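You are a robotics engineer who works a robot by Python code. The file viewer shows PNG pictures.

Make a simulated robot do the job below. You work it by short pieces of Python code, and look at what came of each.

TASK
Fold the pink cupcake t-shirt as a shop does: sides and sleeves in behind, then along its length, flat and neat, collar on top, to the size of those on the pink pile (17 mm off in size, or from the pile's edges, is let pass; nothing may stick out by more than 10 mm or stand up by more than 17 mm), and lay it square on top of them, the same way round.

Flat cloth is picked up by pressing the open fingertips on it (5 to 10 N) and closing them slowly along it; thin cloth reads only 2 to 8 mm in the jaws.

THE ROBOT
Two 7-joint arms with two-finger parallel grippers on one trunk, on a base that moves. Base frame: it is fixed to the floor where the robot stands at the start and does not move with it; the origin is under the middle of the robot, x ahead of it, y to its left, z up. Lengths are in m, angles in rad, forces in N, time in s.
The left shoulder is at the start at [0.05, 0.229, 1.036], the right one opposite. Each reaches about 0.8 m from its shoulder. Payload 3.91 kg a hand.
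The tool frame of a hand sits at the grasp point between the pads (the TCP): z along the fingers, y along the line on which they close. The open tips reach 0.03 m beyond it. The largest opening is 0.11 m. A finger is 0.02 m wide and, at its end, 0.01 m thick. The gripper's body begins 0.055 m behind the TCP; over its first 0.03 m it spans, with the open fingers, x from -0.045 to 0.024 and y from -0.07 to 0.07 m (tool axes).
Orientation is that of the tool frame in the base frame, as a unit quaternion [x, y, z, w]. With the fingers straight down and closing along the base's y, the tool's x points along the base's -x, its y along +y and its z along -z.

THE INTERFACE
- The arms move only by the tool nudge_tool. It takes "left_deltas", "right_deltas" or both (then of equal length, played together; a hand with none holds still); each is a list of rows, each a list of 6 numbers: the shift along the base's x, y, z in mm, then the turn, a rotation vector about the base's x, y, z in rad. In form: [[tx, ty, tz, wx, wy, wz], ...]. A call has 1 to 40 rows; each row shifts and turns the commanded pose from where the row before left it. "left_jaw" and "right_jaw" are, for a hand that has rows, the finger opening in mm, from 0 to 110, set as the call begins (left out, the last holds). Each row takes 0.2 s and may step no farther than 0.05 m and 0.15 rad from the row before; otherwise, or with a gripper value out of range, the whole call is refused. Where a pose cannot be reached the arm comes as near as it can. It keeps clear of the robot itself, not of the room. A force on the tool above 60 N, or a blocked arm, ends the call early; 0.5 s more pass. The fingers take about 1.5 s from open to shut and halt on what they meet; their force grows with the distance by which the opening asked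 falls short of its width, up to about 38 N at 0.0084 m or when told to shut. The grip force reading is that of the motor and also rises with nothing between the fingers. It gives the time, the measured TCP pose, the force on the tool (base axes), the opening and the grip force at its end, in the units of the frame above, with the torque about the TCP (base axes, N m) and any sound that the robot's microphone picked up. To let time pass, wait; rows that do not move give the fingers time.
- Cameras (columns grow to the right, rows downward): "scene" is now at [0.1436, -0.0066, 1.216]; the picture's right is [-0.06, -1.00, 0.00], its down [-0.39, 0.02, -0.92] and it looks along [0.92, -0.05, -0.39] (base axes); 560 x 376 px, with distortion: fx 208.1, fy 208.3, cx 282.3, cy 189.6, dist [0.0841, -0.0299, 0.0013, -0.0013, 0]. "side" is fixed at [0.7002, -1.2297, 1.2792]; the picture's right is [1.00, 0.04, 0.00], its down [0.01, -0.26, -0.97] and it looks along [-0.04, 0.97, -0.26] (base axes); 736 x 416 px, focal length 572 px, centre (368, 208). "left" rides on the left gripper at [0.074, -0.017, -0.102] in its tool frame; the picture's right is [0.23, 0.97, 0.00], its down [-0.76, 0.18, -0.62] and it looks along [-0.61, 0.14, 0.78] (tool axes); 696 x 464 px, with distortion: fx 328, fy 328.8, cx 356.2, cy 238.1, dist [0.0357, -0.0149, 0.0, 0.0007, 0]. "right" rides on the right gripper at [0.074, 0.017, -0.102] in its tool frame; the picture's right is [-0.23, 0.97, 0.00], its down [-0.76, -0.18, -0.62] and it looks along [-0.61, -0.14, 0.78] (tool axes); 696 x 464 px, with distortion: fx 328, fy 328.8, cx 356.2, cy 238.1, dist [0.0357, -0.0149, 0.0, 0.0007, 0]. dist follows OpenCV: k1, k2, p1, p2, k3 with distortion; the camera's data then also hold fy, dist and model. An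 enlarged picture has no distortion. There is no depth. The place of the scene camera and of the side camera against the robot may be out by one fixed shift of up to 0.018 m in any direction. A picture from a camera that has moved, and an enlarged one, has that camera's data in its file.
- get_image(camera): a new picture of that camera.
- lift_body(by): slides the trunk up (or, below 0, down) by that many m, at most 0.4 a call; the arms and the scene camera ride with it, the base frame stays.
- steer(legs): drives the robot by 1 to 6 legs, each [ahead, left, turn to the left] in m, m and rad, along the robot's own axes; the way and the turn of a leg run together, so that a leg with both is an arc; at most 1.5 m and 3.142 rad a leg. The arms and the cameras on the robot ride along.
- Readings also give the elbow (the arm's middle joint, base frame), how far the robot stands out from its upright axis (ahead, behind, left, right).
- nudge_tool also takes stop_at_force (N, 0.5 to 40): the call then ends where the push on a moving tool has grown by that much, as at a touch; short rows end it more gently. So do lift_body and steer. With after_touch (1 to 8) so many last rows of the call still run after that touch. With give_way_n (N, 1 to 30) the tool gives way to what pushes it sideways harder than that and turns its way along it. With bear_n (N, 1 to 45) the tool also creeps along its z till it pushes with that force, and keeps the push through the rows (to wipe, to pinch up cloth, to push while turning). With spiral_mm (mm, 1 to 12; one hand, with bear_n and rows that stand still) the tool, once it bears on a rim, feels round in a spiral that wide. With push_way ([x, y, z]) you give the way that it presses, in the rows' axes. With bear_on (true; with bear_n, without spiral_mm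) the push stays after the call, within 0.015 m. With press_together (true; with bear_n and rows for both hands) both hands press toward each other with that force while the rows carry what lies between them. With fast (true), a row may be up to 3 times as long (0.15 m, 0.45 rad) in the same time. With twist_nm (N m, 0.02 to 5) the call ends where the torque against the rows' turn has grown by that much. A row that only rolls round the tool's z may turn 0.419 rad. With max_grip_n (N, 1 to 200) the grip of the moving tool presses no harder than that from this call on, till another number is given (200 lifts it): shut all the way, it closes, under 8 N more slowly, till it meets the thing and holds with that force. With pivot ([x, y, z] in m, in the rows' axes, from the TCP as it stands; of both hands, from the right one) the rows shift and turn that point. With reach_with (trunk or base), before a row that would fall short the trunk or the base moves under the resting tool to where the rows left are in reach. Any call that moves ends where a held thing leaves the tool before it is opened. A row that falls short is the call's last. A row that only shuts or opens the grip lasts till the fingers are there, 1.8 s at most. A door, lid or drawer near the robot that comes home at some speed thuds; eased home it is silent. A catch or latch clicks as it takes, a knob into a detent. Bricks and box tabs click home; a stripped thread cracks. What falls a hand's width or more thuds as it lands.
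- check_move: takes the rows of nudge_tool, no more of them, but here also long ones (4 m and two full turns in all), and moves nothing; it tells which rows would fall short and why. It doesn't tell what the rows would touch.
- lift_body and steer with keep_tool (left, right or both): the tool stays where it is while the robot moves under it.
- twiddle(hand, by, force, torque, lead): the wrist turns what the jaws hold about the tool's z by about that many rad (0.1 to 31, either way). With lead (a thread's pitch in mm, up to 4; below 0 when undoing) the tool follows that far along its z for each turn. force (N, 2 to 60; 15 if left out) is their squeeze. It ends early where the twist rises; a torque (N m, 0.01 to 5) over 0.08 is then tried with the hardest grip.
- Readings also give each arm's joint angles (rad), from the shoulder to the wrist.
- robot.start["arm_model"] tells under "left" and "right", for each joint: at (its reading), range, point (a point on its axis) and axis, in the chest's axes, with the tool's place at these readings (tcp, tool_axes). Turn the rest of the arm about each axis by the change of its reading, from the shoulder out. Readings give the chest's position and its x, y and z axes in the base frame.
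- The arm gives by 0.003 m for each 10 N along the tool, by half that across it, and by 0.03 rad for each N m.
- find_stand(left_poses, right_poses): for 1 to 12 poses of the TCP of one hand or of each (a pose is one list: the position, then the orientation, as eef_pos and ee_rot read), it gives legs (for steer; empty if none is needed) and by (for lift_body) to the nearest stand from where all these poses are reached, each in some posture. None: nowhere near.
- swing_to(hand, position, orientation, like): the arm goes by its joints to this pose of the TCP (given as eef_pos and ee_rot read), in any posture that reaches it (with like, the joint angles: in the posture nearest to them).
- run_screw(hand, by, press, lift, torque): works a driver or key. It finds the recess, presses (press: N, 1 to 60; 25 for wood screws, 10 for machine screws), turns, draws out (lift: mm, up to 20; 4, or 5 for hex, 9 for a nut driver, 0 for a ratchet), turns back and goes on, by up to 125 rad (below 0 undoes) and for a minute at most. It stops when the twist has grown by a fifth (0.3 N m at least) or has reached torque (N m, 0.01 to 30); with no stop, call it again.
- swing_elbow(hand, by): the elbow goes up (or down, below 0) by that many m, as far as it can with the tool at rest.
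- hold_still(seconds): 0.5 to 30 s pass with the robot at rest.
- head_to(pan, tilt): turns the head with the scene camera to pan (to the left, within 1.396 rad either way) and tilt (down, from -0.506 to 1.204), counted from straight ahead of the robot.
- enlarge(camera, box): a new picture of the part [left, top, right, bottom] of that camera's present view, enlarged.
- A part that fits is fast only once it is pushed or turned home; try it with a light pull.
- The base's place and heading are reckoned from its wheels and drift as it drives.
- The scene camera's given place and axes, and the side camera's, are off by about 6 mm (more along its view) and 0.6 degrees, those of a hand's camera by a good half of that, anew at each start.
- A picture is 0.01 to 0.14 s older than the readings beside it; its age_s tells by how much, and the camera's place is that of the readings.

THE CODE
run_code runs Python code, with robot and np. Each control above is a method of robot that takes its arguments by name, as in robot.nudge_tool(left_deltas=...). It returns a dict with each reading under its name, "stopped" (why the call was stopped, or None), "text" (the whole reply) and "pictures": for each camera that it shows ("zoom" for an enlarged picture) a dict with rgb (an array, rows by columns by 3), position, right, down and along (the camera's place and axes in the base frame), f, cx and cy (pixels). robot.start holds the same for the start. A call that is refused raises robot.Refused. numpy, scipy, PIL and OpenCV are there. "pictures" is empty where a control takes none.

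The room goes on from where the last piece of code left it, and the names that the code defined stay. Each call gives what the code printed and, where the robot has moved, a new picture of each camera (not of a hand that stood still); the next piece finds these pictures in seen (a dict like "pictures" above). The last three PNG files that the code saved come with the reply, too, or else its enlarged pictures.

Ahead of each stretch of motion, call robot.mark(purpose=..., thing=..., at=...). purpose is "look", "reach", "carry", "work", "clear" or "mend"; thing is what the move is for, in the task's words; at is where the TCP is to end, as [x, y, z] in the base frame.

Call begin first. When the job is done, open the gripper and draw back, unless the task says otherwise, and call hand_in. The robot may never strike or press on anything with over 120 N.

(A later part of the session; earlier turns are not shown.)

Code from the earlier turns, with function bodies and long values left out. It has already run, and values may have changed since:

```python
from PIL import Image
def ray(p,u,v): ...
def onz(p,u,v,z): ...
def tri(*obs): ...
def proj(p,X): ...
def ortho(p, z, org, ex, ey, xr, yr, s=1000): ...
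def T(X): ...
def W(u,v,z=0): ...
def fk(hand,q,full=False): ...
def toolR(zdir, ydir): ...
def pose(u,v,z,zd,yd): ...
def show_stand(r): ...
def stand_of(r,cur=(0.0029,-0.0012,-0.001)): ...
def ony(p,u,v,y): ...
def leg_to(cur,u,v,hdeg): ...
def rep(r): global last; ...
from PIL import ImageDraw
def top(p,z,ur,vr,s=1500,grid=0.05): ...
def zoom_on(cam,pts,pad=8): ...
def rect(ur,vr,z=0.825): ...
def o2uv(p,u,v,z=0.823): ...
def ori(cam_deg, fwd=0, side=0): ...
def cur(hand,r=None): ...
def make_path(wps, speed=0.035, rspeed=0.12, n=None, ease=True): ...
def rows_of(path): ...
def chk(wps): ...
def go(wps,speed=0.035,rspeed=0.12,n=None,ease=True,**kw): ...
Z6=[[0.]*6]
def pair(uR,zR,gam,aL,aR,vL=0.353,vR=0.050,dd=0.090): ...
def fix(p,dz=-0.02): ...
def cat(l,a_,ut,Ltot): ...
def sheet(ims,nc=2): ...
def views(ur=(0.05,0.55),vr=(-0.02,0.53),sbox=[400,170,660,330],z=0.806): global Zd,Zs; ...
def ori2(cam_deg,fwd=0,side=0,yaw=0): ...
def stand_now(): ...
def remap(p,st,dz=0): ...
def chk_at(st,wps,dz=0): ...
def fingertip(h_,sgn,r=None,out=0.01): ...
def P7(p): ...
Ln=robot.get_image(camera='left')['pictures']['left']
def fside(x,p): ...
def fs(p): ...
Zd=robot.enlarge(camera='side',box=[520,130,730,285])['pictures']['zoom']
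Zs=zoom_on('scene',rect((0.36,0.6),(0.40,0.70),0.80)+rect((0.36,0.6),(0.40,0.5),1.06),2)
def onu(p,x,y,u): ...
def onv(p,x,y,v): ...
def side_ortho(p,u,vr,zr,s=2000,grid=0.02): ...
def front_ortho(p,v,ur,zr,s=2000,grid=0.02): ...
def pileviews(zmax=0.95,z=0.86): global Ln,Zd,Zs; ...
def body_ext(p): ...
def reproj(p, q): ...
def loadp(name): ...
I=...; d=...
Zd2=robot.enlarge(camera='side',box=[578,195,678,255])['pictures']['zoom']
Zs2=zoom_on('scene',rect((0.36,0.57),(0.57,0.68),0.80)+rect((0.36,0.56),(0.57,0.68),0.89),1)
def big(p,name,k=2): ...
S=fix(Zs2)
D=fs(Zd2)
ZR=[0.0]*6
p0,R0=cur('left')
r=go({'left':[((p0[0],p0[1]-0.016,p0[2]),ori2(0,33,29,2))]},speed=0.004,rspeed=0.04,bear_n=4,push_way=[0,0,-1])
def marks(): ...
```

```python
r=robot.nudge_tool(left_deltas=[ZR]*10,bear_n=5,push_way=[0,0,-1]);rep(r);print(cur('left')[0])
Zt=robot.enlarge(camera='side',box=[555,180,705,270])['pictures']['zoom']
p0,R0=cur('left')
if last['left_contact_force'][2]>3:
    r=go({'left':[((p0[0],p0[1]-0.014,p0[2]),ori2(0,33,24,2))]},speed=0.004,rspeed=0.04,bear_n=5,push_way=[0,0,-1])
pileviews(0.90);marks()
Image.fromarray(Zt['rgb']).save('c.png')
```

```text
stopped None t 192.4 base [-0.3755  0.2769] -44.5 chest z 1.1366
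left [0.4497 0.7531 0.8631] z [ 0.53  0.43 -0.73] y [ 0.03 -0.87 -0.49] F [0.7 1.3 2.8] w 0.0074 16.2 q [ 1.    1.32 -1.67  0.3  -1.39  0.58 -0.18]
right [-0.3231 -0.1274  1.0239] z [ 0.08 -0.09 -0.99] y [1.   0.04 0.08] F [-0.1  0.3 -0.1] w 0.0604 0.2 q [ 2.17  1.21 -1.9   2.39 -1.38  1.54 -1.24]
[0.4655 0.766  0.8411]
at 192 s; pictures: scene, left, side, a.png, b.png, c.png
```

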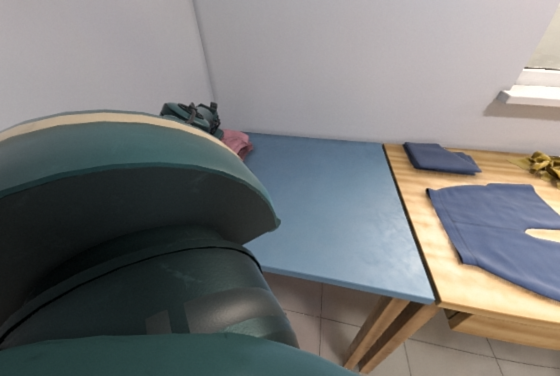

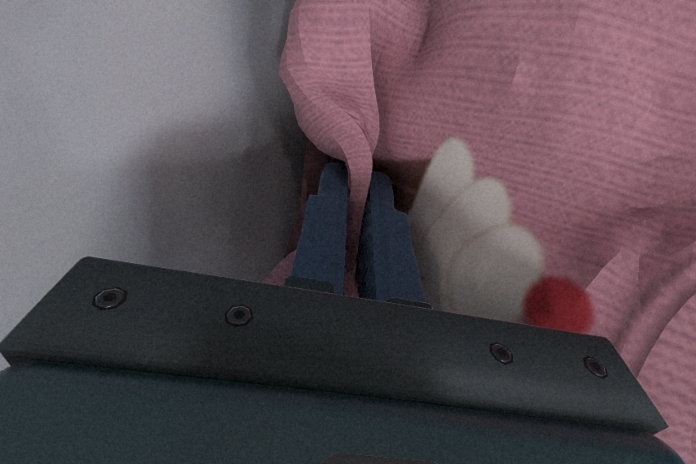

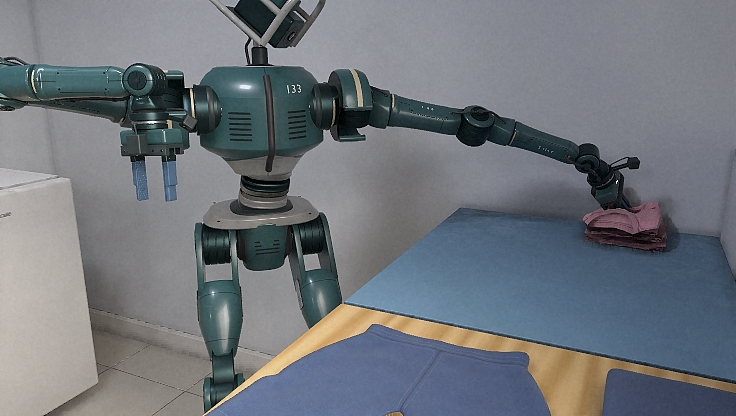

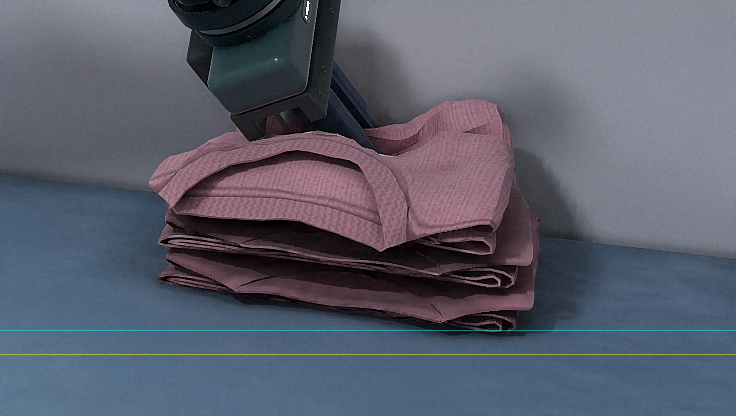

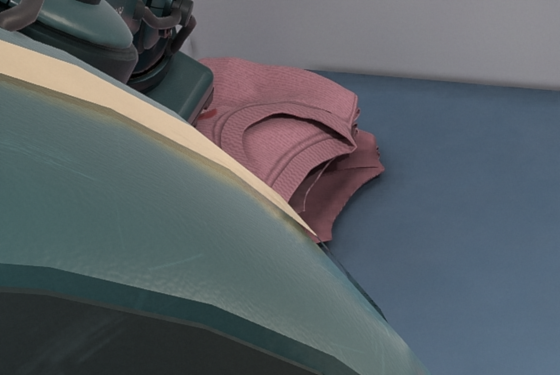

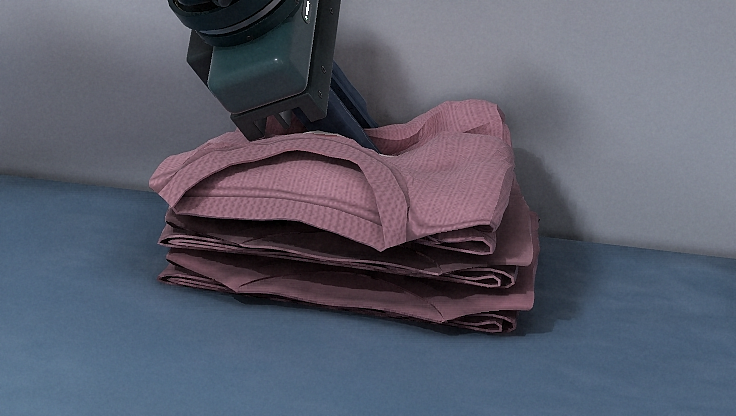

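```python
p0,R0=cur('left')
r=go({'left':[((p0[0],p0[1]-0.014,p0[2]),ori2(0,33,25,2))]},n=8,bear_n=6,push_way=[0,0,-1])
pileviews(0.90);marks()
```

```text
rows 8 max step 2.0 0.012
stopped None t 194.4 base [-0.3755  0.2769] -44.5 chest z 1.1366
left [0.4495 0.7425 0.8602] z [ 0.53  0.38 -0.76] y [ 0.03 -0.91 -0.42] F [0.8 3.  4.5] w 0.0073 16.1 q [ 0.99  1.34 -1.64  0.32 -1.34  0.6  -0.2 ]
right [-0.3231 -0.1274  1.0239] z [ 0.08 -0.09 -0.99] y [1.   0.04 0.08] F [-0.1  0.1  0. ] w 0.0604 0.1 q [ 2.17  1.21 -1.9   2.39 -1.38  1.54 -1.24]
 tip left [0.4654 0.7538 0.8374] aim [0.4655 0.752  0.8411]
["left joints allow a turn about the tool's z of: [2.793, -3.142]", 'stops so far: 1']
at 194 s; pictures: scene, left, side, a.png, b.png
```

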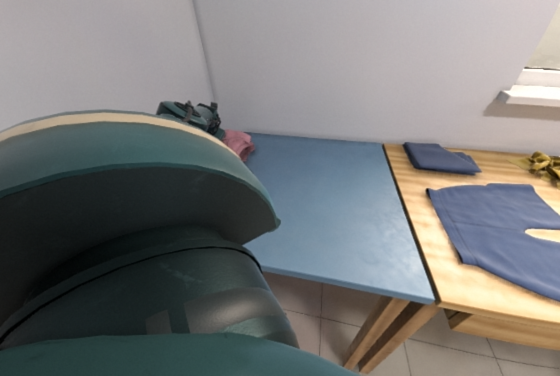

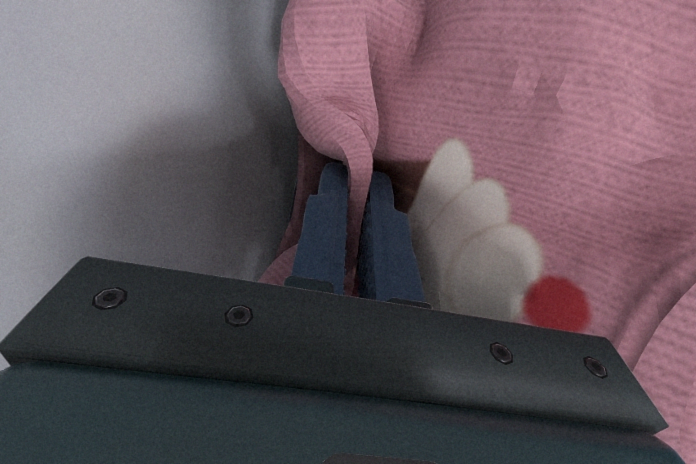

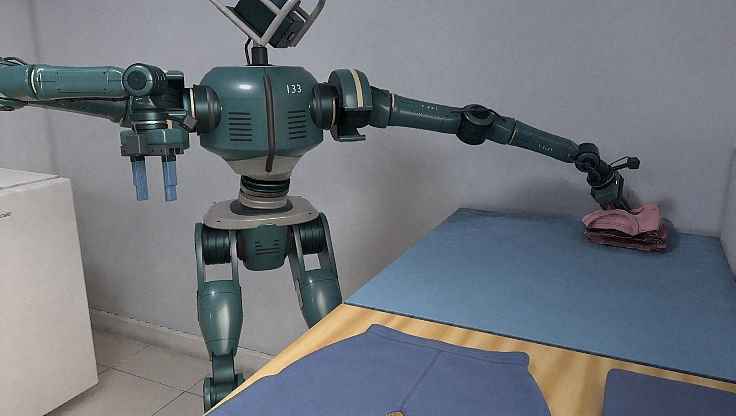

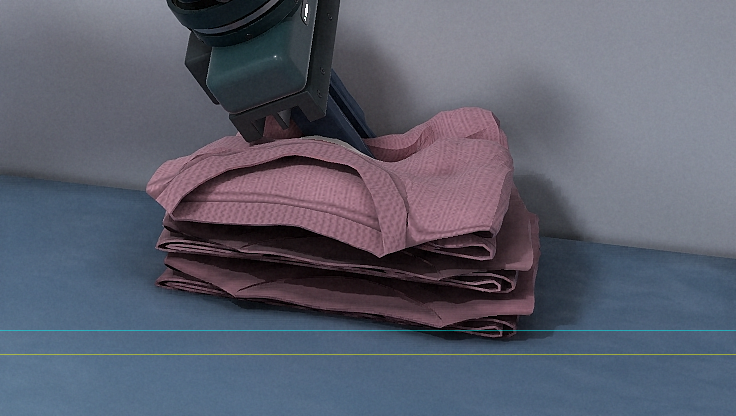

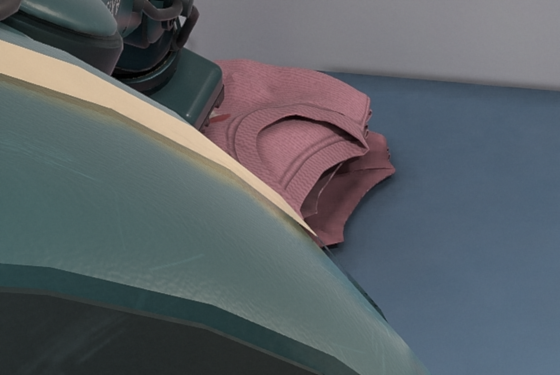

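```python
robot.mark(purpose='mend',thing='pink pile',at=list(W(0.466,0.731,0.837)-ori2(0,33,18,2).apply([0,0,0.03])))
p0,R0=cur('left')
r=go({'left':[((p0[0]+0.001,p0[1]-0.023,p0[2]),ori2(0,33,18,2))]},n=9,bear_n=6,push_way=[0,0,-1])
pileviews(0.90);marks()
```

```text
rows 9 max step 2.8 0.017
stopped None t 196.7 base [-0.3755  0.2769] -44.5 chest z 1.1365
left [0.4509 0.7228 0.8593] z [ 0.54  0.28 -0.79] y [ 0.03 -0.95 -0.32] F [0.5 3.2 5.3] w 0.0074 15.6 q [ 1.    1.37 -1.59  0.38 -1.26  0.63 -0.23]
right [-0.3232 -0.1274  1.0239] z [ 0.08 -0.09 -0.99] y [1.   0.04 0.08] F [-0.3  0.1 -0.1] w 0.0604 0.0 q [ 2.17  1.21 -1.9   2.39 -1.38  1.54 -1.24]
 tip left [0.4671 0.7313 0.8355] aim [0.4664 0.7308 0.8374]
["left joints allow a turn about the tool's z of: [2.793, -3.142]", 'stops so far: 1']
at 197 s; pictures: scene, left, side, a.png, b.png
```

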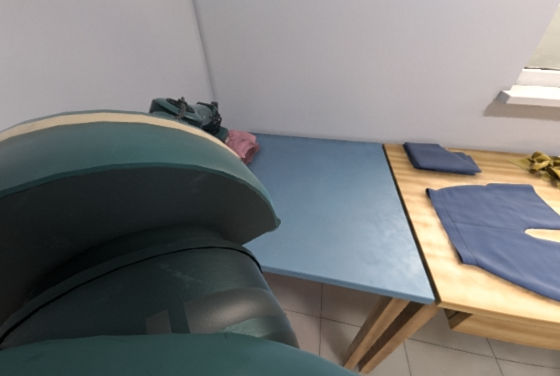

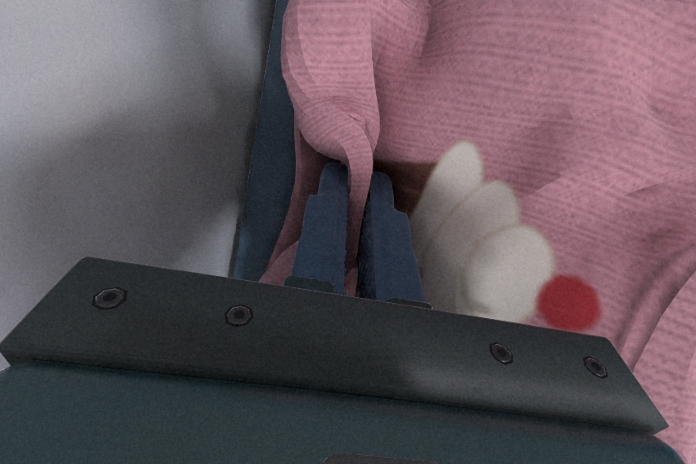

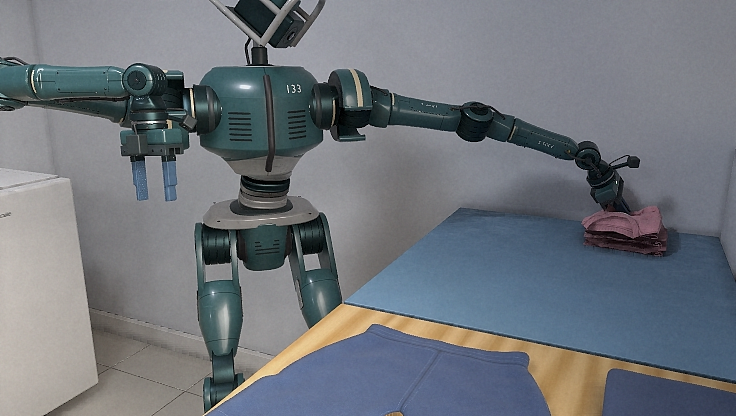

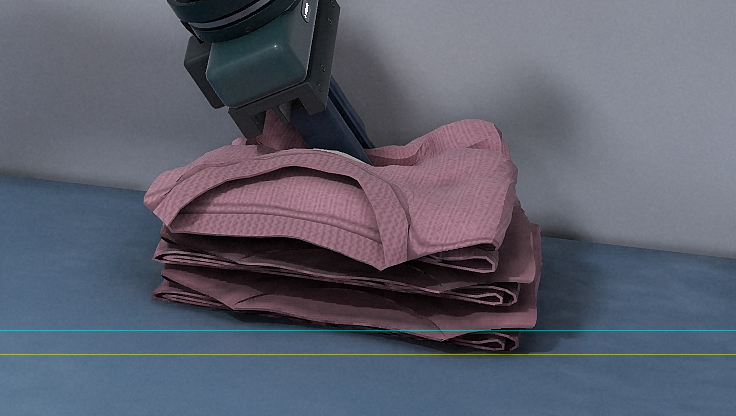

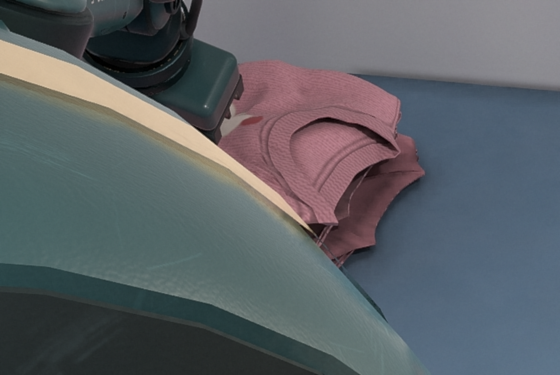

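```python
robot.mark(purpose='carry',thing='pink cupcake t-shirt',at=list(W(0.467,0.746,0.862)-ori2(0,33,16,2).apply([0,0,0.03])))
wp=[((0.467,0.733,0.850),ori2(0,33,17,2)),((0.468,0.746,0.863),ori2(0,33,16,2))]
print([body_ext(w) for w in wp])
r=go({'left':wp},speed=0.008,rspeed=0.06)
Zpre=robot.enlarge(camera='side',box=[555,180,705,270])['pictures']['zoom']
Rv=ori2(0,33,18,2)
robot.mark(purpose='clear',thing='pink cupcake t-shirt',at=list(W(0.44,0.53,0.99)-Rv.apply([0,0,0.03])))
r=robot.nudge_tool(left_deltas=[ZR]*2,left_jaw=32);rep(r)
r=go({'left':[((0.455,0.746,0.895),ori2(0,33,16,2)),((0.44,0.74,0.935),ori2(0,33,16,2))]},speed=0.012)
pileviews(0.90);marks();Image.fromarray(Zpre['rgb']).save('c.png')
```

```text
[(np.float64(0.7847), np.float64(0.883)), (np.float64(0.799), np.float64(0.8975))]
rows 7 max step 6.7 0.011
stopped None t 198.5 base [-0.3755  0.2769] -44.5 chest z 1.1365
left [0.4509 0.736  0.8841] z [ 0.53  0.24 -0.81] y [ 0.03 -0.96 -0.26] F [ 0.4  0.1 -0.5] w 0.0074 16.3 q [ 1.04  1.33 -1.51  0.2  -1.17  0.74 -0.44]
right [-0.3229 -0.1272  1.0241] z [ 0.08 -0.09 -0.99] y [1.   0.04 0.08] F [-0.2  0.   0.1] w 0.0604 0.1 q [ 2.17  1.21 -1.9   2.39 -1.38  1.54 -1.24]
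 tip left [0.467  0.7432 0.8598] aim [0.468 0.746 0.863]
["left joints allow a turn about the tool's z of: [2.443, -3.491]", 'stops so far: 1']
stopped None t 199.3 base [-0.3755  0.2769] -44.5 chest z 1.1364
left [0.4511 0.7358 0.884 ] z [ 0.53  0.24 -0.81] y [ 0.03 -0.96 -0.26] F [ 0.6  0.4 -0.3] w 0.0324 0.0 q [ 1.04  1.33 -1.51  0.2  -1.17  0.74 -0.43]
right [-0.3228 -0.1272  1.024 ] z [ 0.08 -0.09 -0.99] y [1.   0.04 0.08] F [-0.2  0.2  0.1] w 0.0604 0.1 q [ 2.17  1.21 -1.9   2.39 -1.38  1.54 -1.24]
rows 9 max step 11.4 0.004
stopped None t 201.6 base [-0.3755  0.2769] -44.5 chest z 1.1364
left [0.4245 0.7333 0.9593] z [ 0.54  0.25 -0.8 ] y [ 0.04 -0.96 -0.28] F [0.5 0.3 0. ] w 0.0324 0.1 q [ 1.23  1.68 -1.43  0.8  -1.66  0.86 -0.04]
right [-0.3228 -0.1272  1.024 ] z [ 0.08 -0.09 -0.99] y [1.   0.04 0.08] F [-0.2  0.2 -0.3] w 0.0604 0.1 q [ 2.17  1.21 -1.9   2.39 -1.38  1.54 -1.24]
 tip left [0.4407 0.7408 0.9352] aim [0.44  0.74  0.935]
["left joints allow a turn about the tool's z of: [2.967, -2.967]", 'stops so far: 1']
at 202 s; pictures: scene, left, side, a.png, b.png, c.png
```

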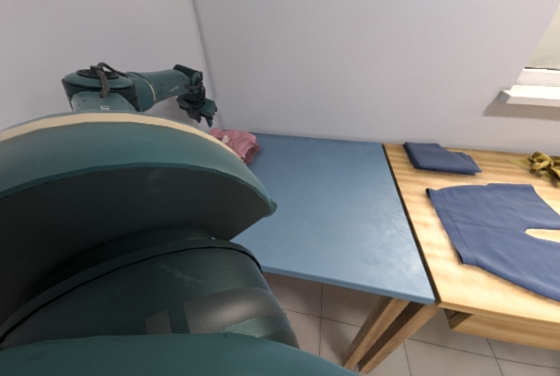

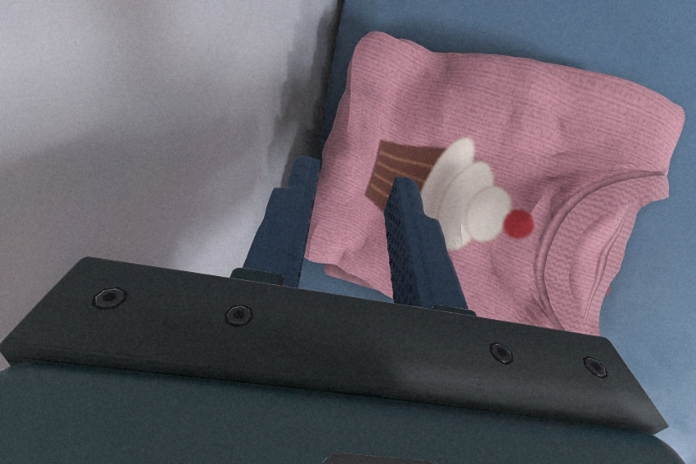

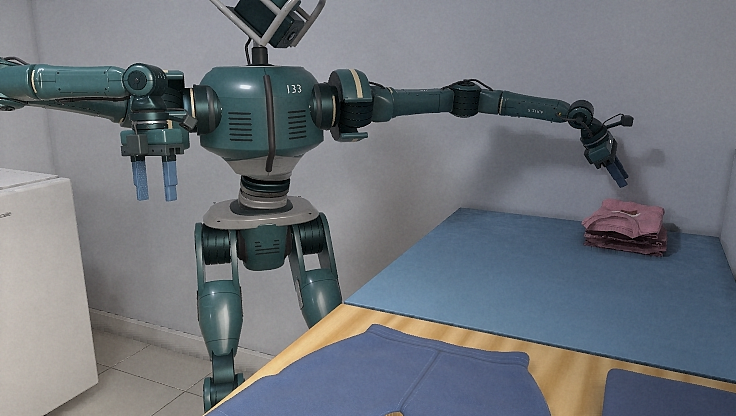

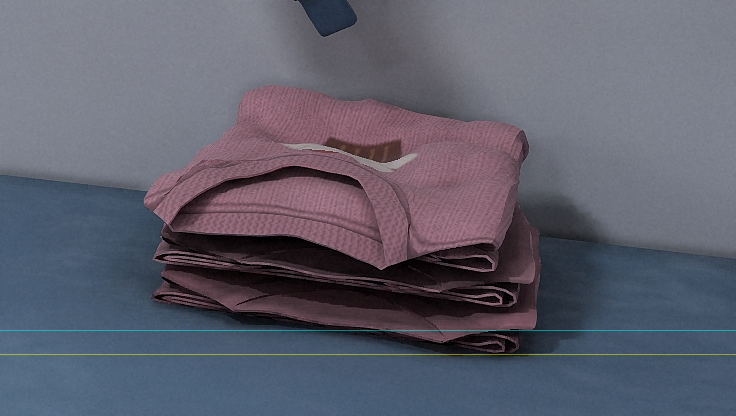

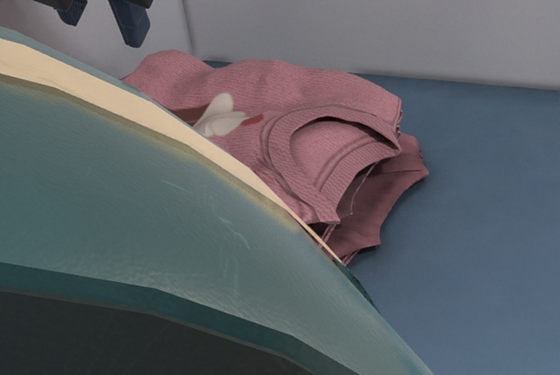

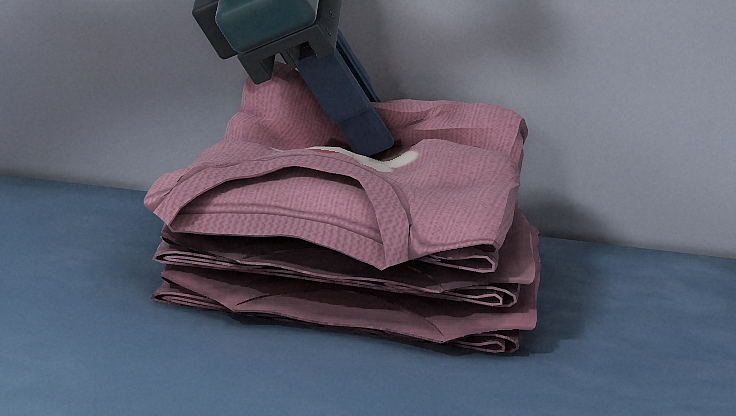

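```python
La=robot.enlarge(camera='left',box=[270,0,696,340])['pictures']['zoom'];Ln_a=Ln
Da=robot.enlarge(camera='side',box=[578,192,678,260])['pictures']['zoom']
print(T(La['position']),La['rgb'].shape,La['f'])
big(La,'a.png');big(Da,'b.png')
top(La,0.865,(0.33,0.59),(0.52,0.82),s=3500,grid=0.02).save('c.png')
```

```text
[0.4314 0.7159 1.0845] (460, 696, 3) 450.0
at 202 s; pictures: a.png, b.png, c.png
```

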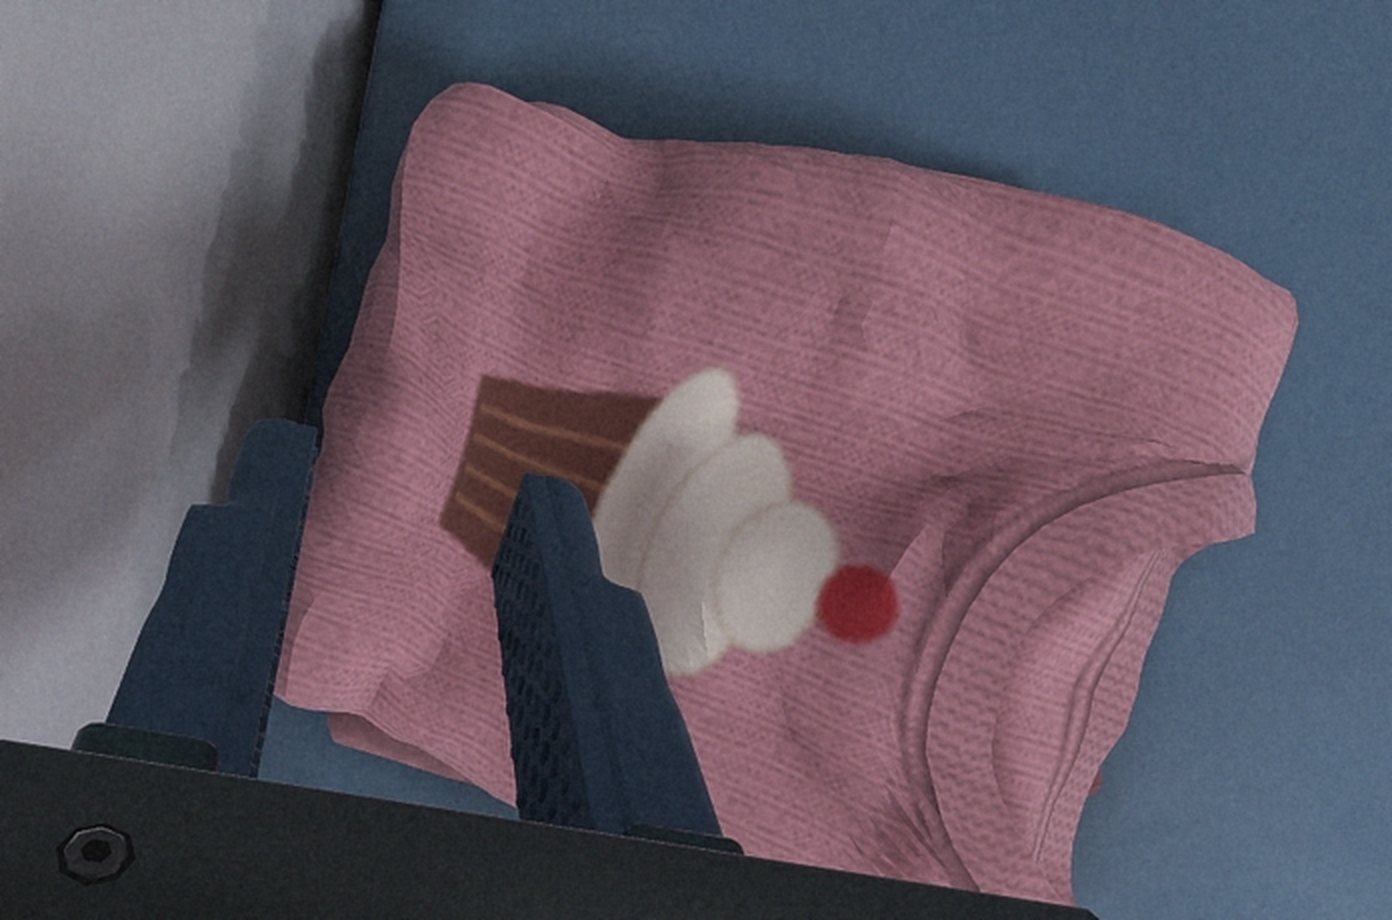

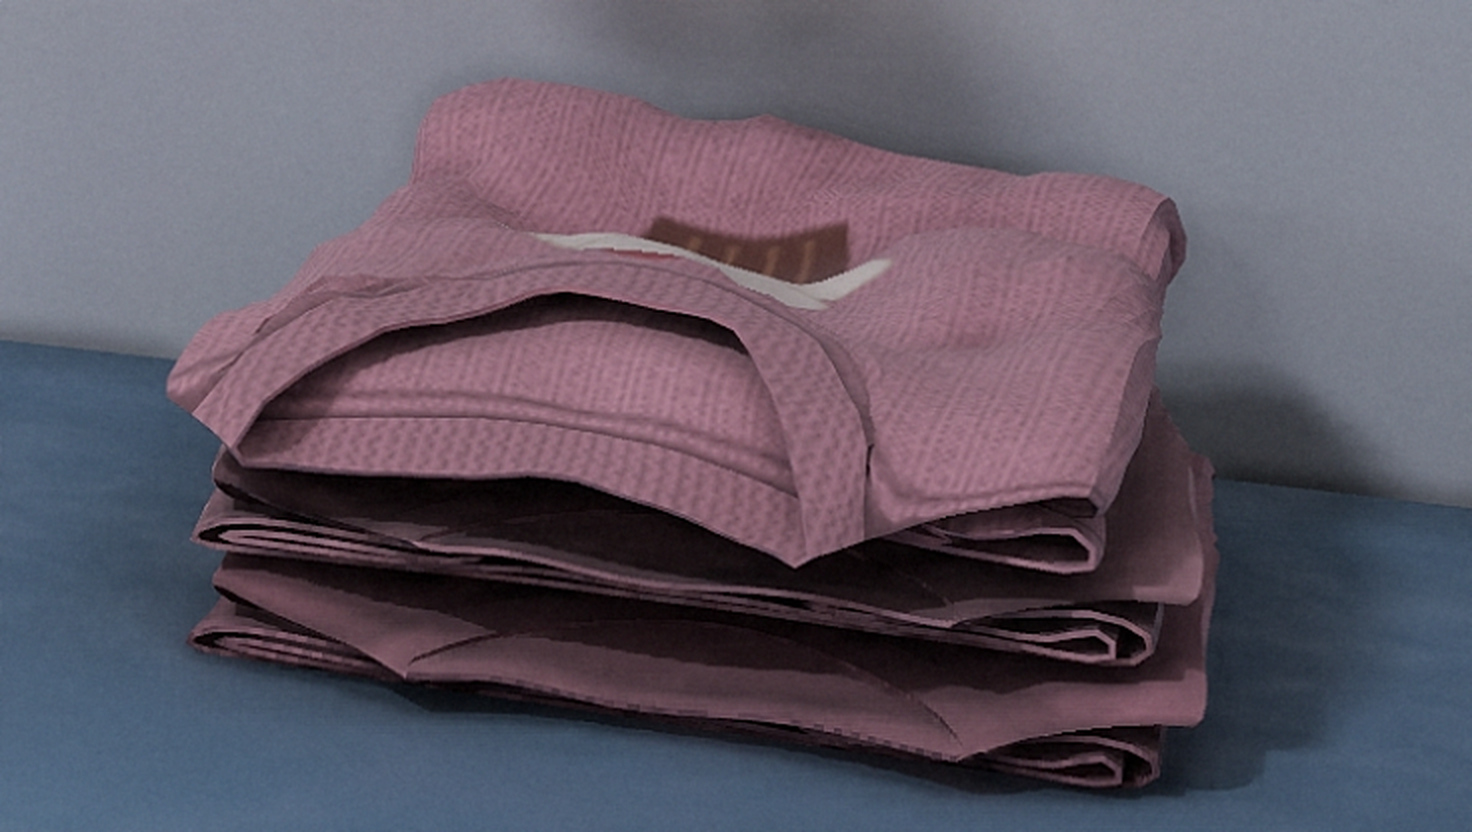

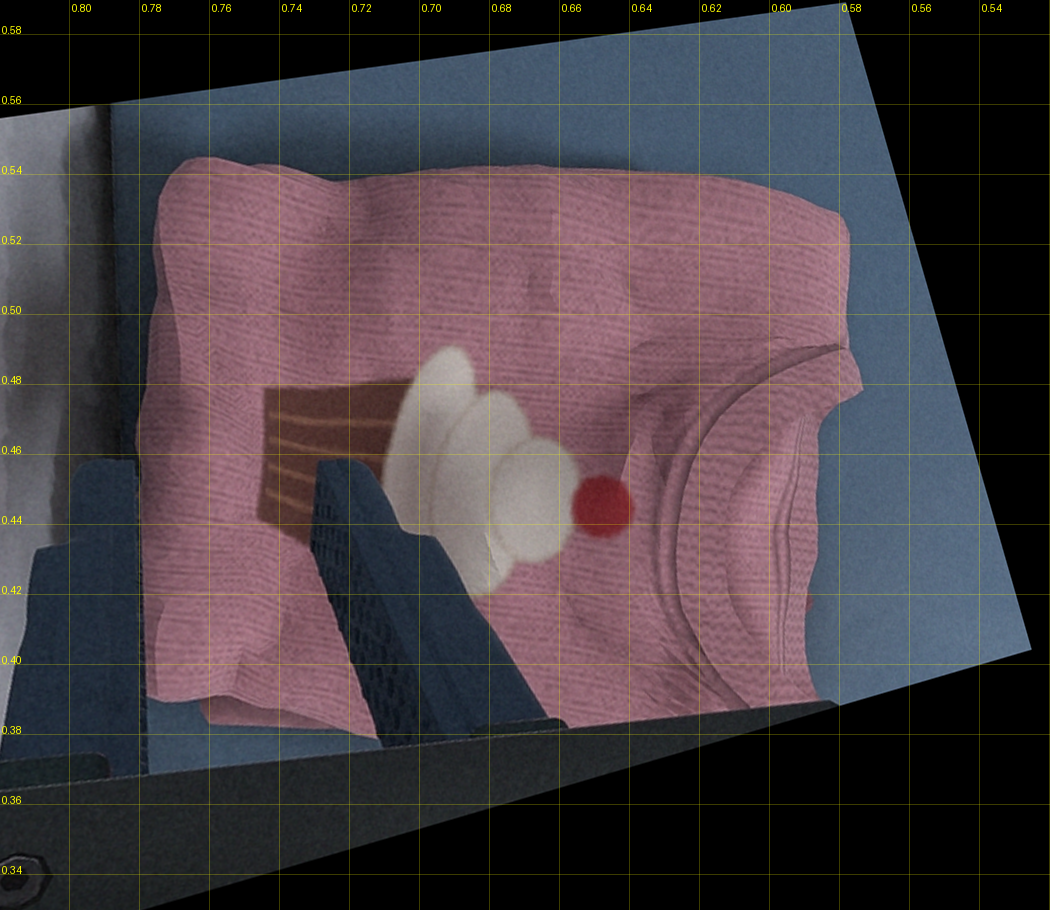

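```python
D=fs(Da)
for nm,a,b in (('far tip',(1255,532),(800,567)),('far shoulder',(1297,310),(1095,495)),('foot far',(484,376),(848,220)),('foot near',(440,522),(655,217)),('cream far',(718,368),(892,260)),('cherry',(857,603),(643,254)),('neck apex',(995,745),(565,292)),('far fold',(465,90),(1172,203)),('near fold',(310,705),(432,105)),('near fold top',(330,640),(505,78)),('back neck',(1138,690),(600,482))):
    x,e=tri((La,a[0]/2,a[1]/2),(D,b[0]/2,b[1]/2));print(nm,np.round(T(x),4),np.round(e,4))
ims=[front_ortho(D,v,(0.34,0.58),(0.79,0.92),s=3000,grid=0.01) for v in (0.575,0.62,0.68,0.76)]
sheet(ims).save('a.png')
```

```text
far tip [0.4841 0.5585 0.8425] [0.0004 0.0004]
far shoulder [0.5319 0.5737 0.8588] [0.0033 0.0033]
foot far [0.4824 0.7438 0.8682] [0.0042 0.0042]
foot near [0.4452 0.7465 0.8645] [0.0026 0.0026]
cream far [0.4924 0.6921 0.873 ] [0.0033 0.0033]
cherry [0.4462 0.6524 0.8793] [0.0017 0.0017]
neck apex [0.4282 0.6179 0.8785] [0.0064 0.0064]
far fold [0.5451 0.7631 0.8731] [0.0054 0.0054]
near fold [0.3962 0.764  0.8816] [0.0025 0.0025]
near fold top [0.412  0.7609 0.8899] [0.0014 0.0014]
back neck [0.4436 0.5772 0.8498] [0.0026 0.0026]
at 202 s; pictures: a.png
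```

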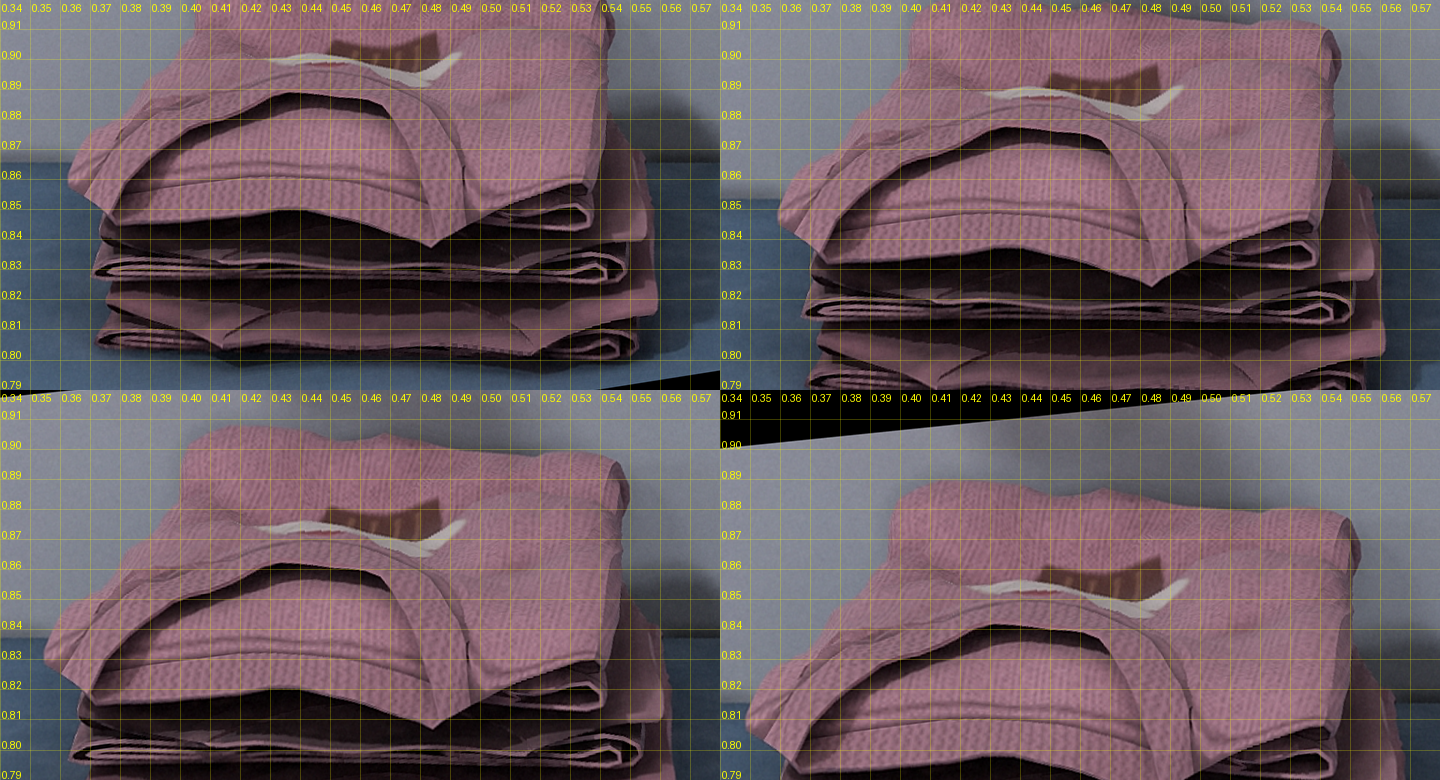

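```python
robot.mark(purpose='look',thing='pink cupcake t-shirt',at=list(last['left_eef_pos']))
r=robot.head_to(pan=1.0,tilt=0.05);rep(r)
Sa=zoom_on('scene',rect((0.36,0.56),(0.55,0.79),0.80)+rect((0.36,0.56),(0.55,0.79),0.89),2)
print(T(Sa['position']),Sa['f']);big(Sa,'a.png')
```

```text
stopped None t 203.0 base [-0.3755  0.2769] -44.5 chest z 1.1364
left [0.4245 0.7332 0.9594] z [ 0.54  0.25 -0.8 ] y [ 0.04 -0.96 -0.28] F [ 0.7  0.3 -0.2] w 0.0324 0.1 q [ 1.23  1.68 -1.43  0.8  -1.66  0.86 -0.04]
right [-0.3228 -0.1272  1.0239] z [ 0.08 -0.09 -0.99] y [1.   0.04 0.08] F [-0.2  0.2 -0.1] w 0.0604 0.0 q [ 2.17  1.21 -1.9   2.39 -1.38  1.54 -1.24]
[-0.245   0.2817  1.357 ] 1113.3
at 203 s; pictures: scene, side, a.png
```

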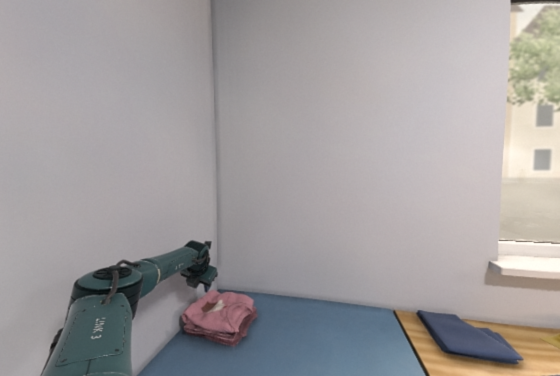

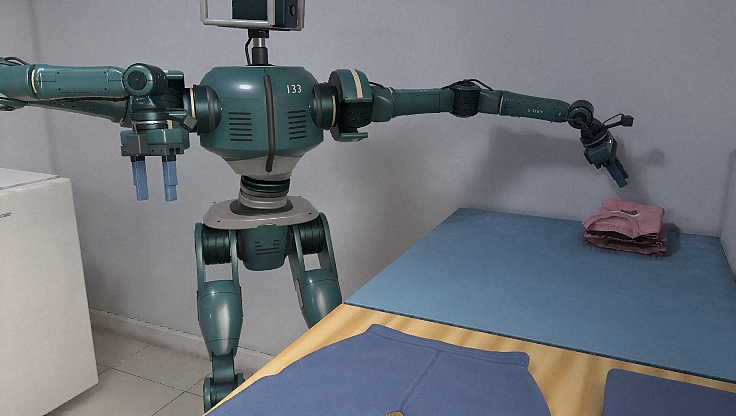

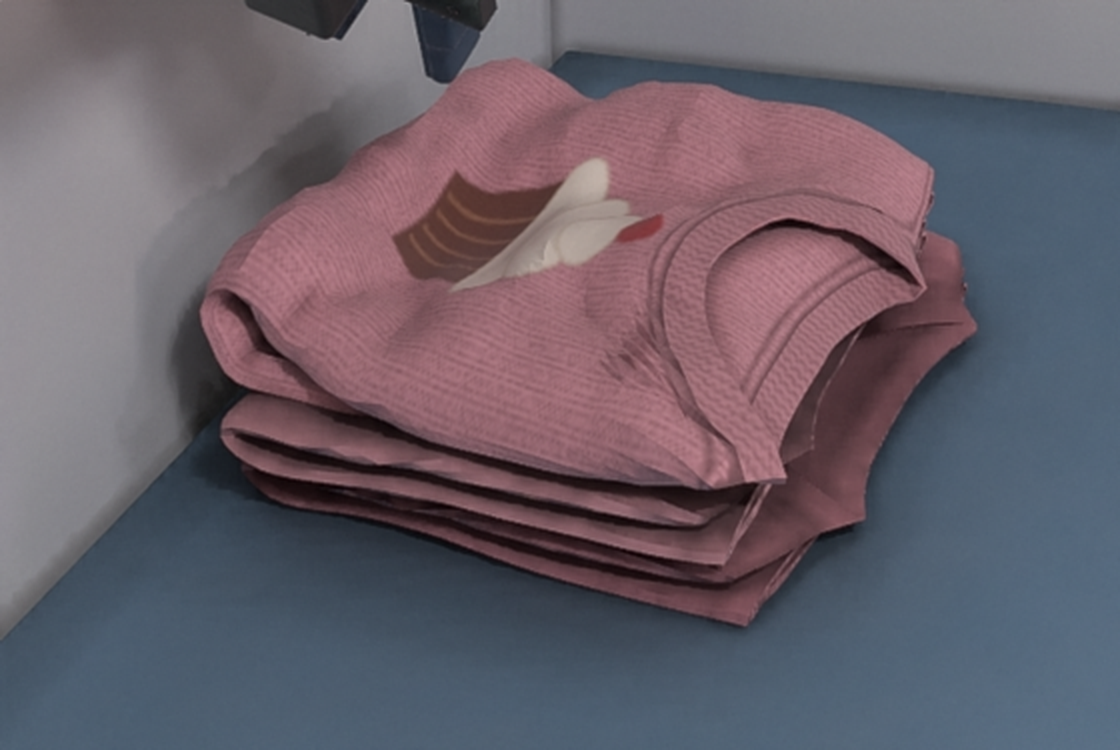

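```python
Sb=zoom_on('scene',rect((0.36,0.41),(0.66,0.79),0.81)+rect((0.36,0.41),(0.66,0.79),0.89),1)
big(Sb,'a.png')
S=fix(Sa)
for nm,a,b in (('far tip',(924,290),(800,567)),('near tip',(785,480),(240,460)),('near shoulder',(705,487),(168,385)),('foot far',(456,171),(848,220)),('foot near',(393,235),(655,217)),('cream far',(598,158),(892,260)),('cherry',(640,228),(643,254)),('pile near hem',(725,565),(192,540)),('low near hem',(748,627),(190,642)),('low near tip',(864,520),(405,678)),('low far tip',(976,325),(960,758))):
    x,e=tri((S,a[0]/2,a[1]/2),(D,b[0]/2,b[1]/2));print(nm,np.round(T(x),4),np.round(e,4))
sheet([side_ortho(S,u,(0.54,0.82),(0.79,0.92),s=4000,grid=0.01) for u in (0.372,0.395)],1).save('b.png')
```

```text
far tip [0.4842 0.5591 0.8418] [0.0007 0.0007]
near tip [0.378  0.5651 0.8476] [0.0016 0.0016]
near shoulder [0.3608 0.5836 0.8558] [0.0025 0.0025]
foot far [0.4848 0.745  0.8652] [0.004 0.004]
foot near [0.4465 0.7464 0.862 ] [0.0029 0.0029]
cream far [0.4941 0.6917 0.8709] [0.0033 0.0033]
cherry [0.4466 0.6497 0.8775] [0.0028 0.0028]
pile near hem [0.369  0.5813 0.8244] [0.0018 0.0018]
low near hem [0.371  0.5748 0.8041] [0.0019 0.0019]
low near tip [0.4142 0.5539 0.8095] [0.0012 0.0012]
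low far tip [0.5166 0.5511 0.8093] [0.0007 0.0007]
at 203 s; pictures: a.png, b.png
```

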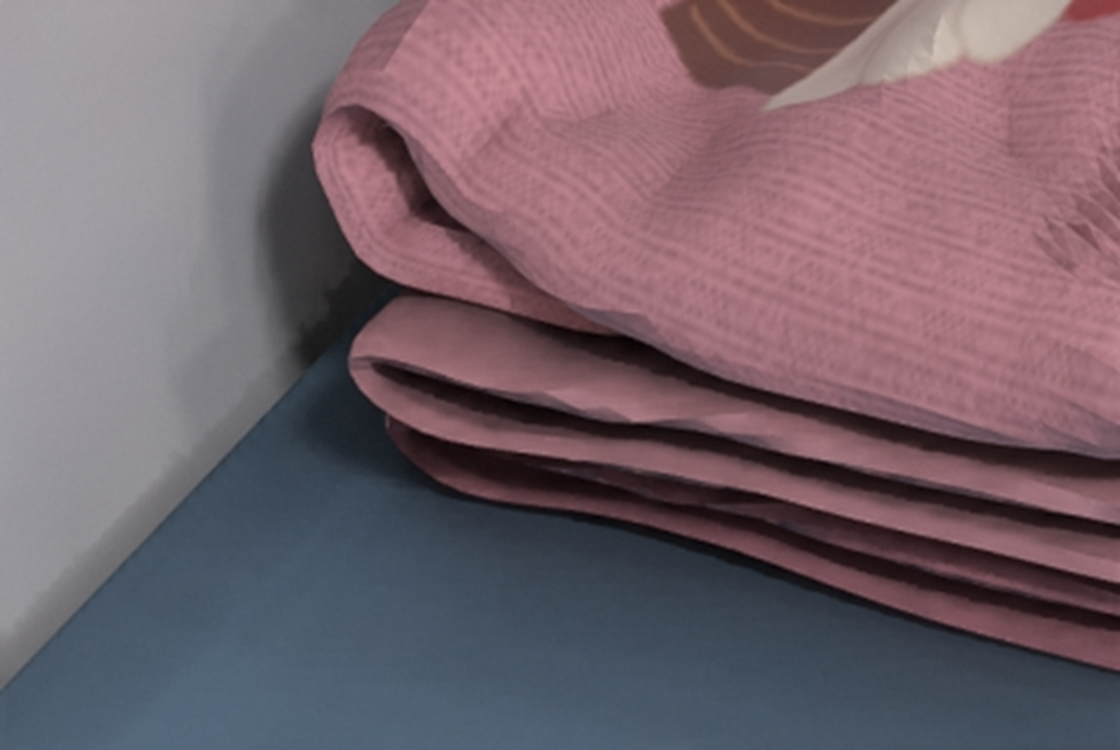

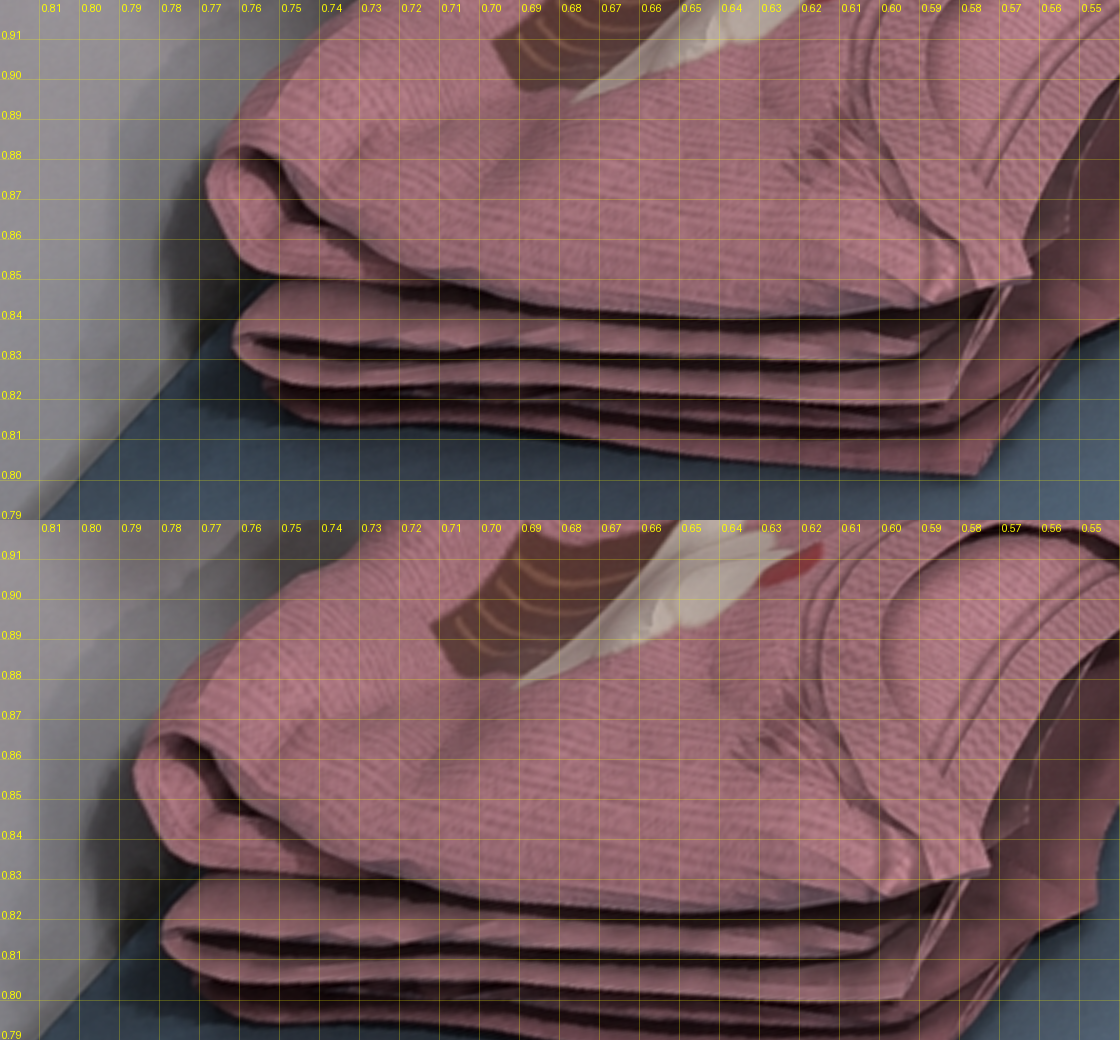

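```python
for al in (30,34,38):
    print(al)
    r=chk({'left':[cur('left'),((0.49,0.64,0.90),ori2(0,al,0,0)),((0.510,0.63,0.848),ori2(0,al,0,0)),((0.535,0.63,0.848),ori2(0,al,0,7))]})
```

```text
30
left hand would fall short: row 2, 3 (row 2: the arm is stretched; short by 0.053 m and 0.0 rad; no clear posture reaches the last pose from here; it does with the base 0.071 m ahead and 0.071 to the left; with reach_with the robot looks for a place from which the rows are in reach)
34
left hand would fall short: row 2, 3 (row 2: the arm is stretched; short by 0.022 m and 0.0 rad; no clear posture reaches the last pose from here; it does with the base 0.071 m ahead and 0.071 to the left; with reach_with the robot looks for a place from which the rows are in reach)
38
left hand would fall short: row 3 (row 3: the arm is stretched; short by 0.025 m and 0.122 rad; no clear posture reaches the last pose from here; it does with the base 0.071 m ahead and 0.071 to the left; with reach_with the robot looks for a place from which the rows are in reach)
at 203 s; pictures: scene, side
```

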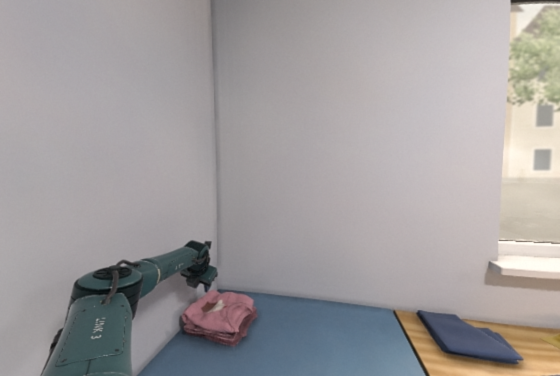

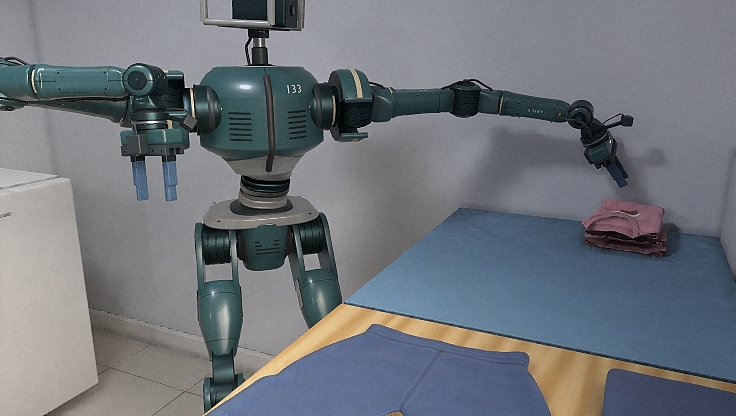

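```python
for al in (42,44,46):
    print(al,body_ext(((0.53,0.63,0.848),ori2(0,al,0,6))))
    r=chk({'left':[cur('left'),((0.49,0.64,0.90),ori2(0,al,0,0)),((0.508,0.63,0.848),ori2(0,al,0,0)),((0.53,0.63,0.848),ori2(0,al,0,6))]})
print(last['trunk travel left (down, up)'],T(last['left_elbow']))
```

```text
42 (np.float64(0.6997), np.float64(0.8878))
left hand would fall short: row 3 (row 3: the arm is stretched; short by 0.006 m and 0.017 rad; the last pose is in reach with the trunk moved by -0.05 m; with reach_with the robot looks for a place from which the rows are in reach)
44 (np.float64(0.6994), np.float64(0.8844))
every row is in reach
46 (np.float64(0.6991), np.float64(0.8809))
every row is in reach
[-0.357, 0.146] [0.028  0.6345 1.1441]
at 203 s; pictures: scene, side
```

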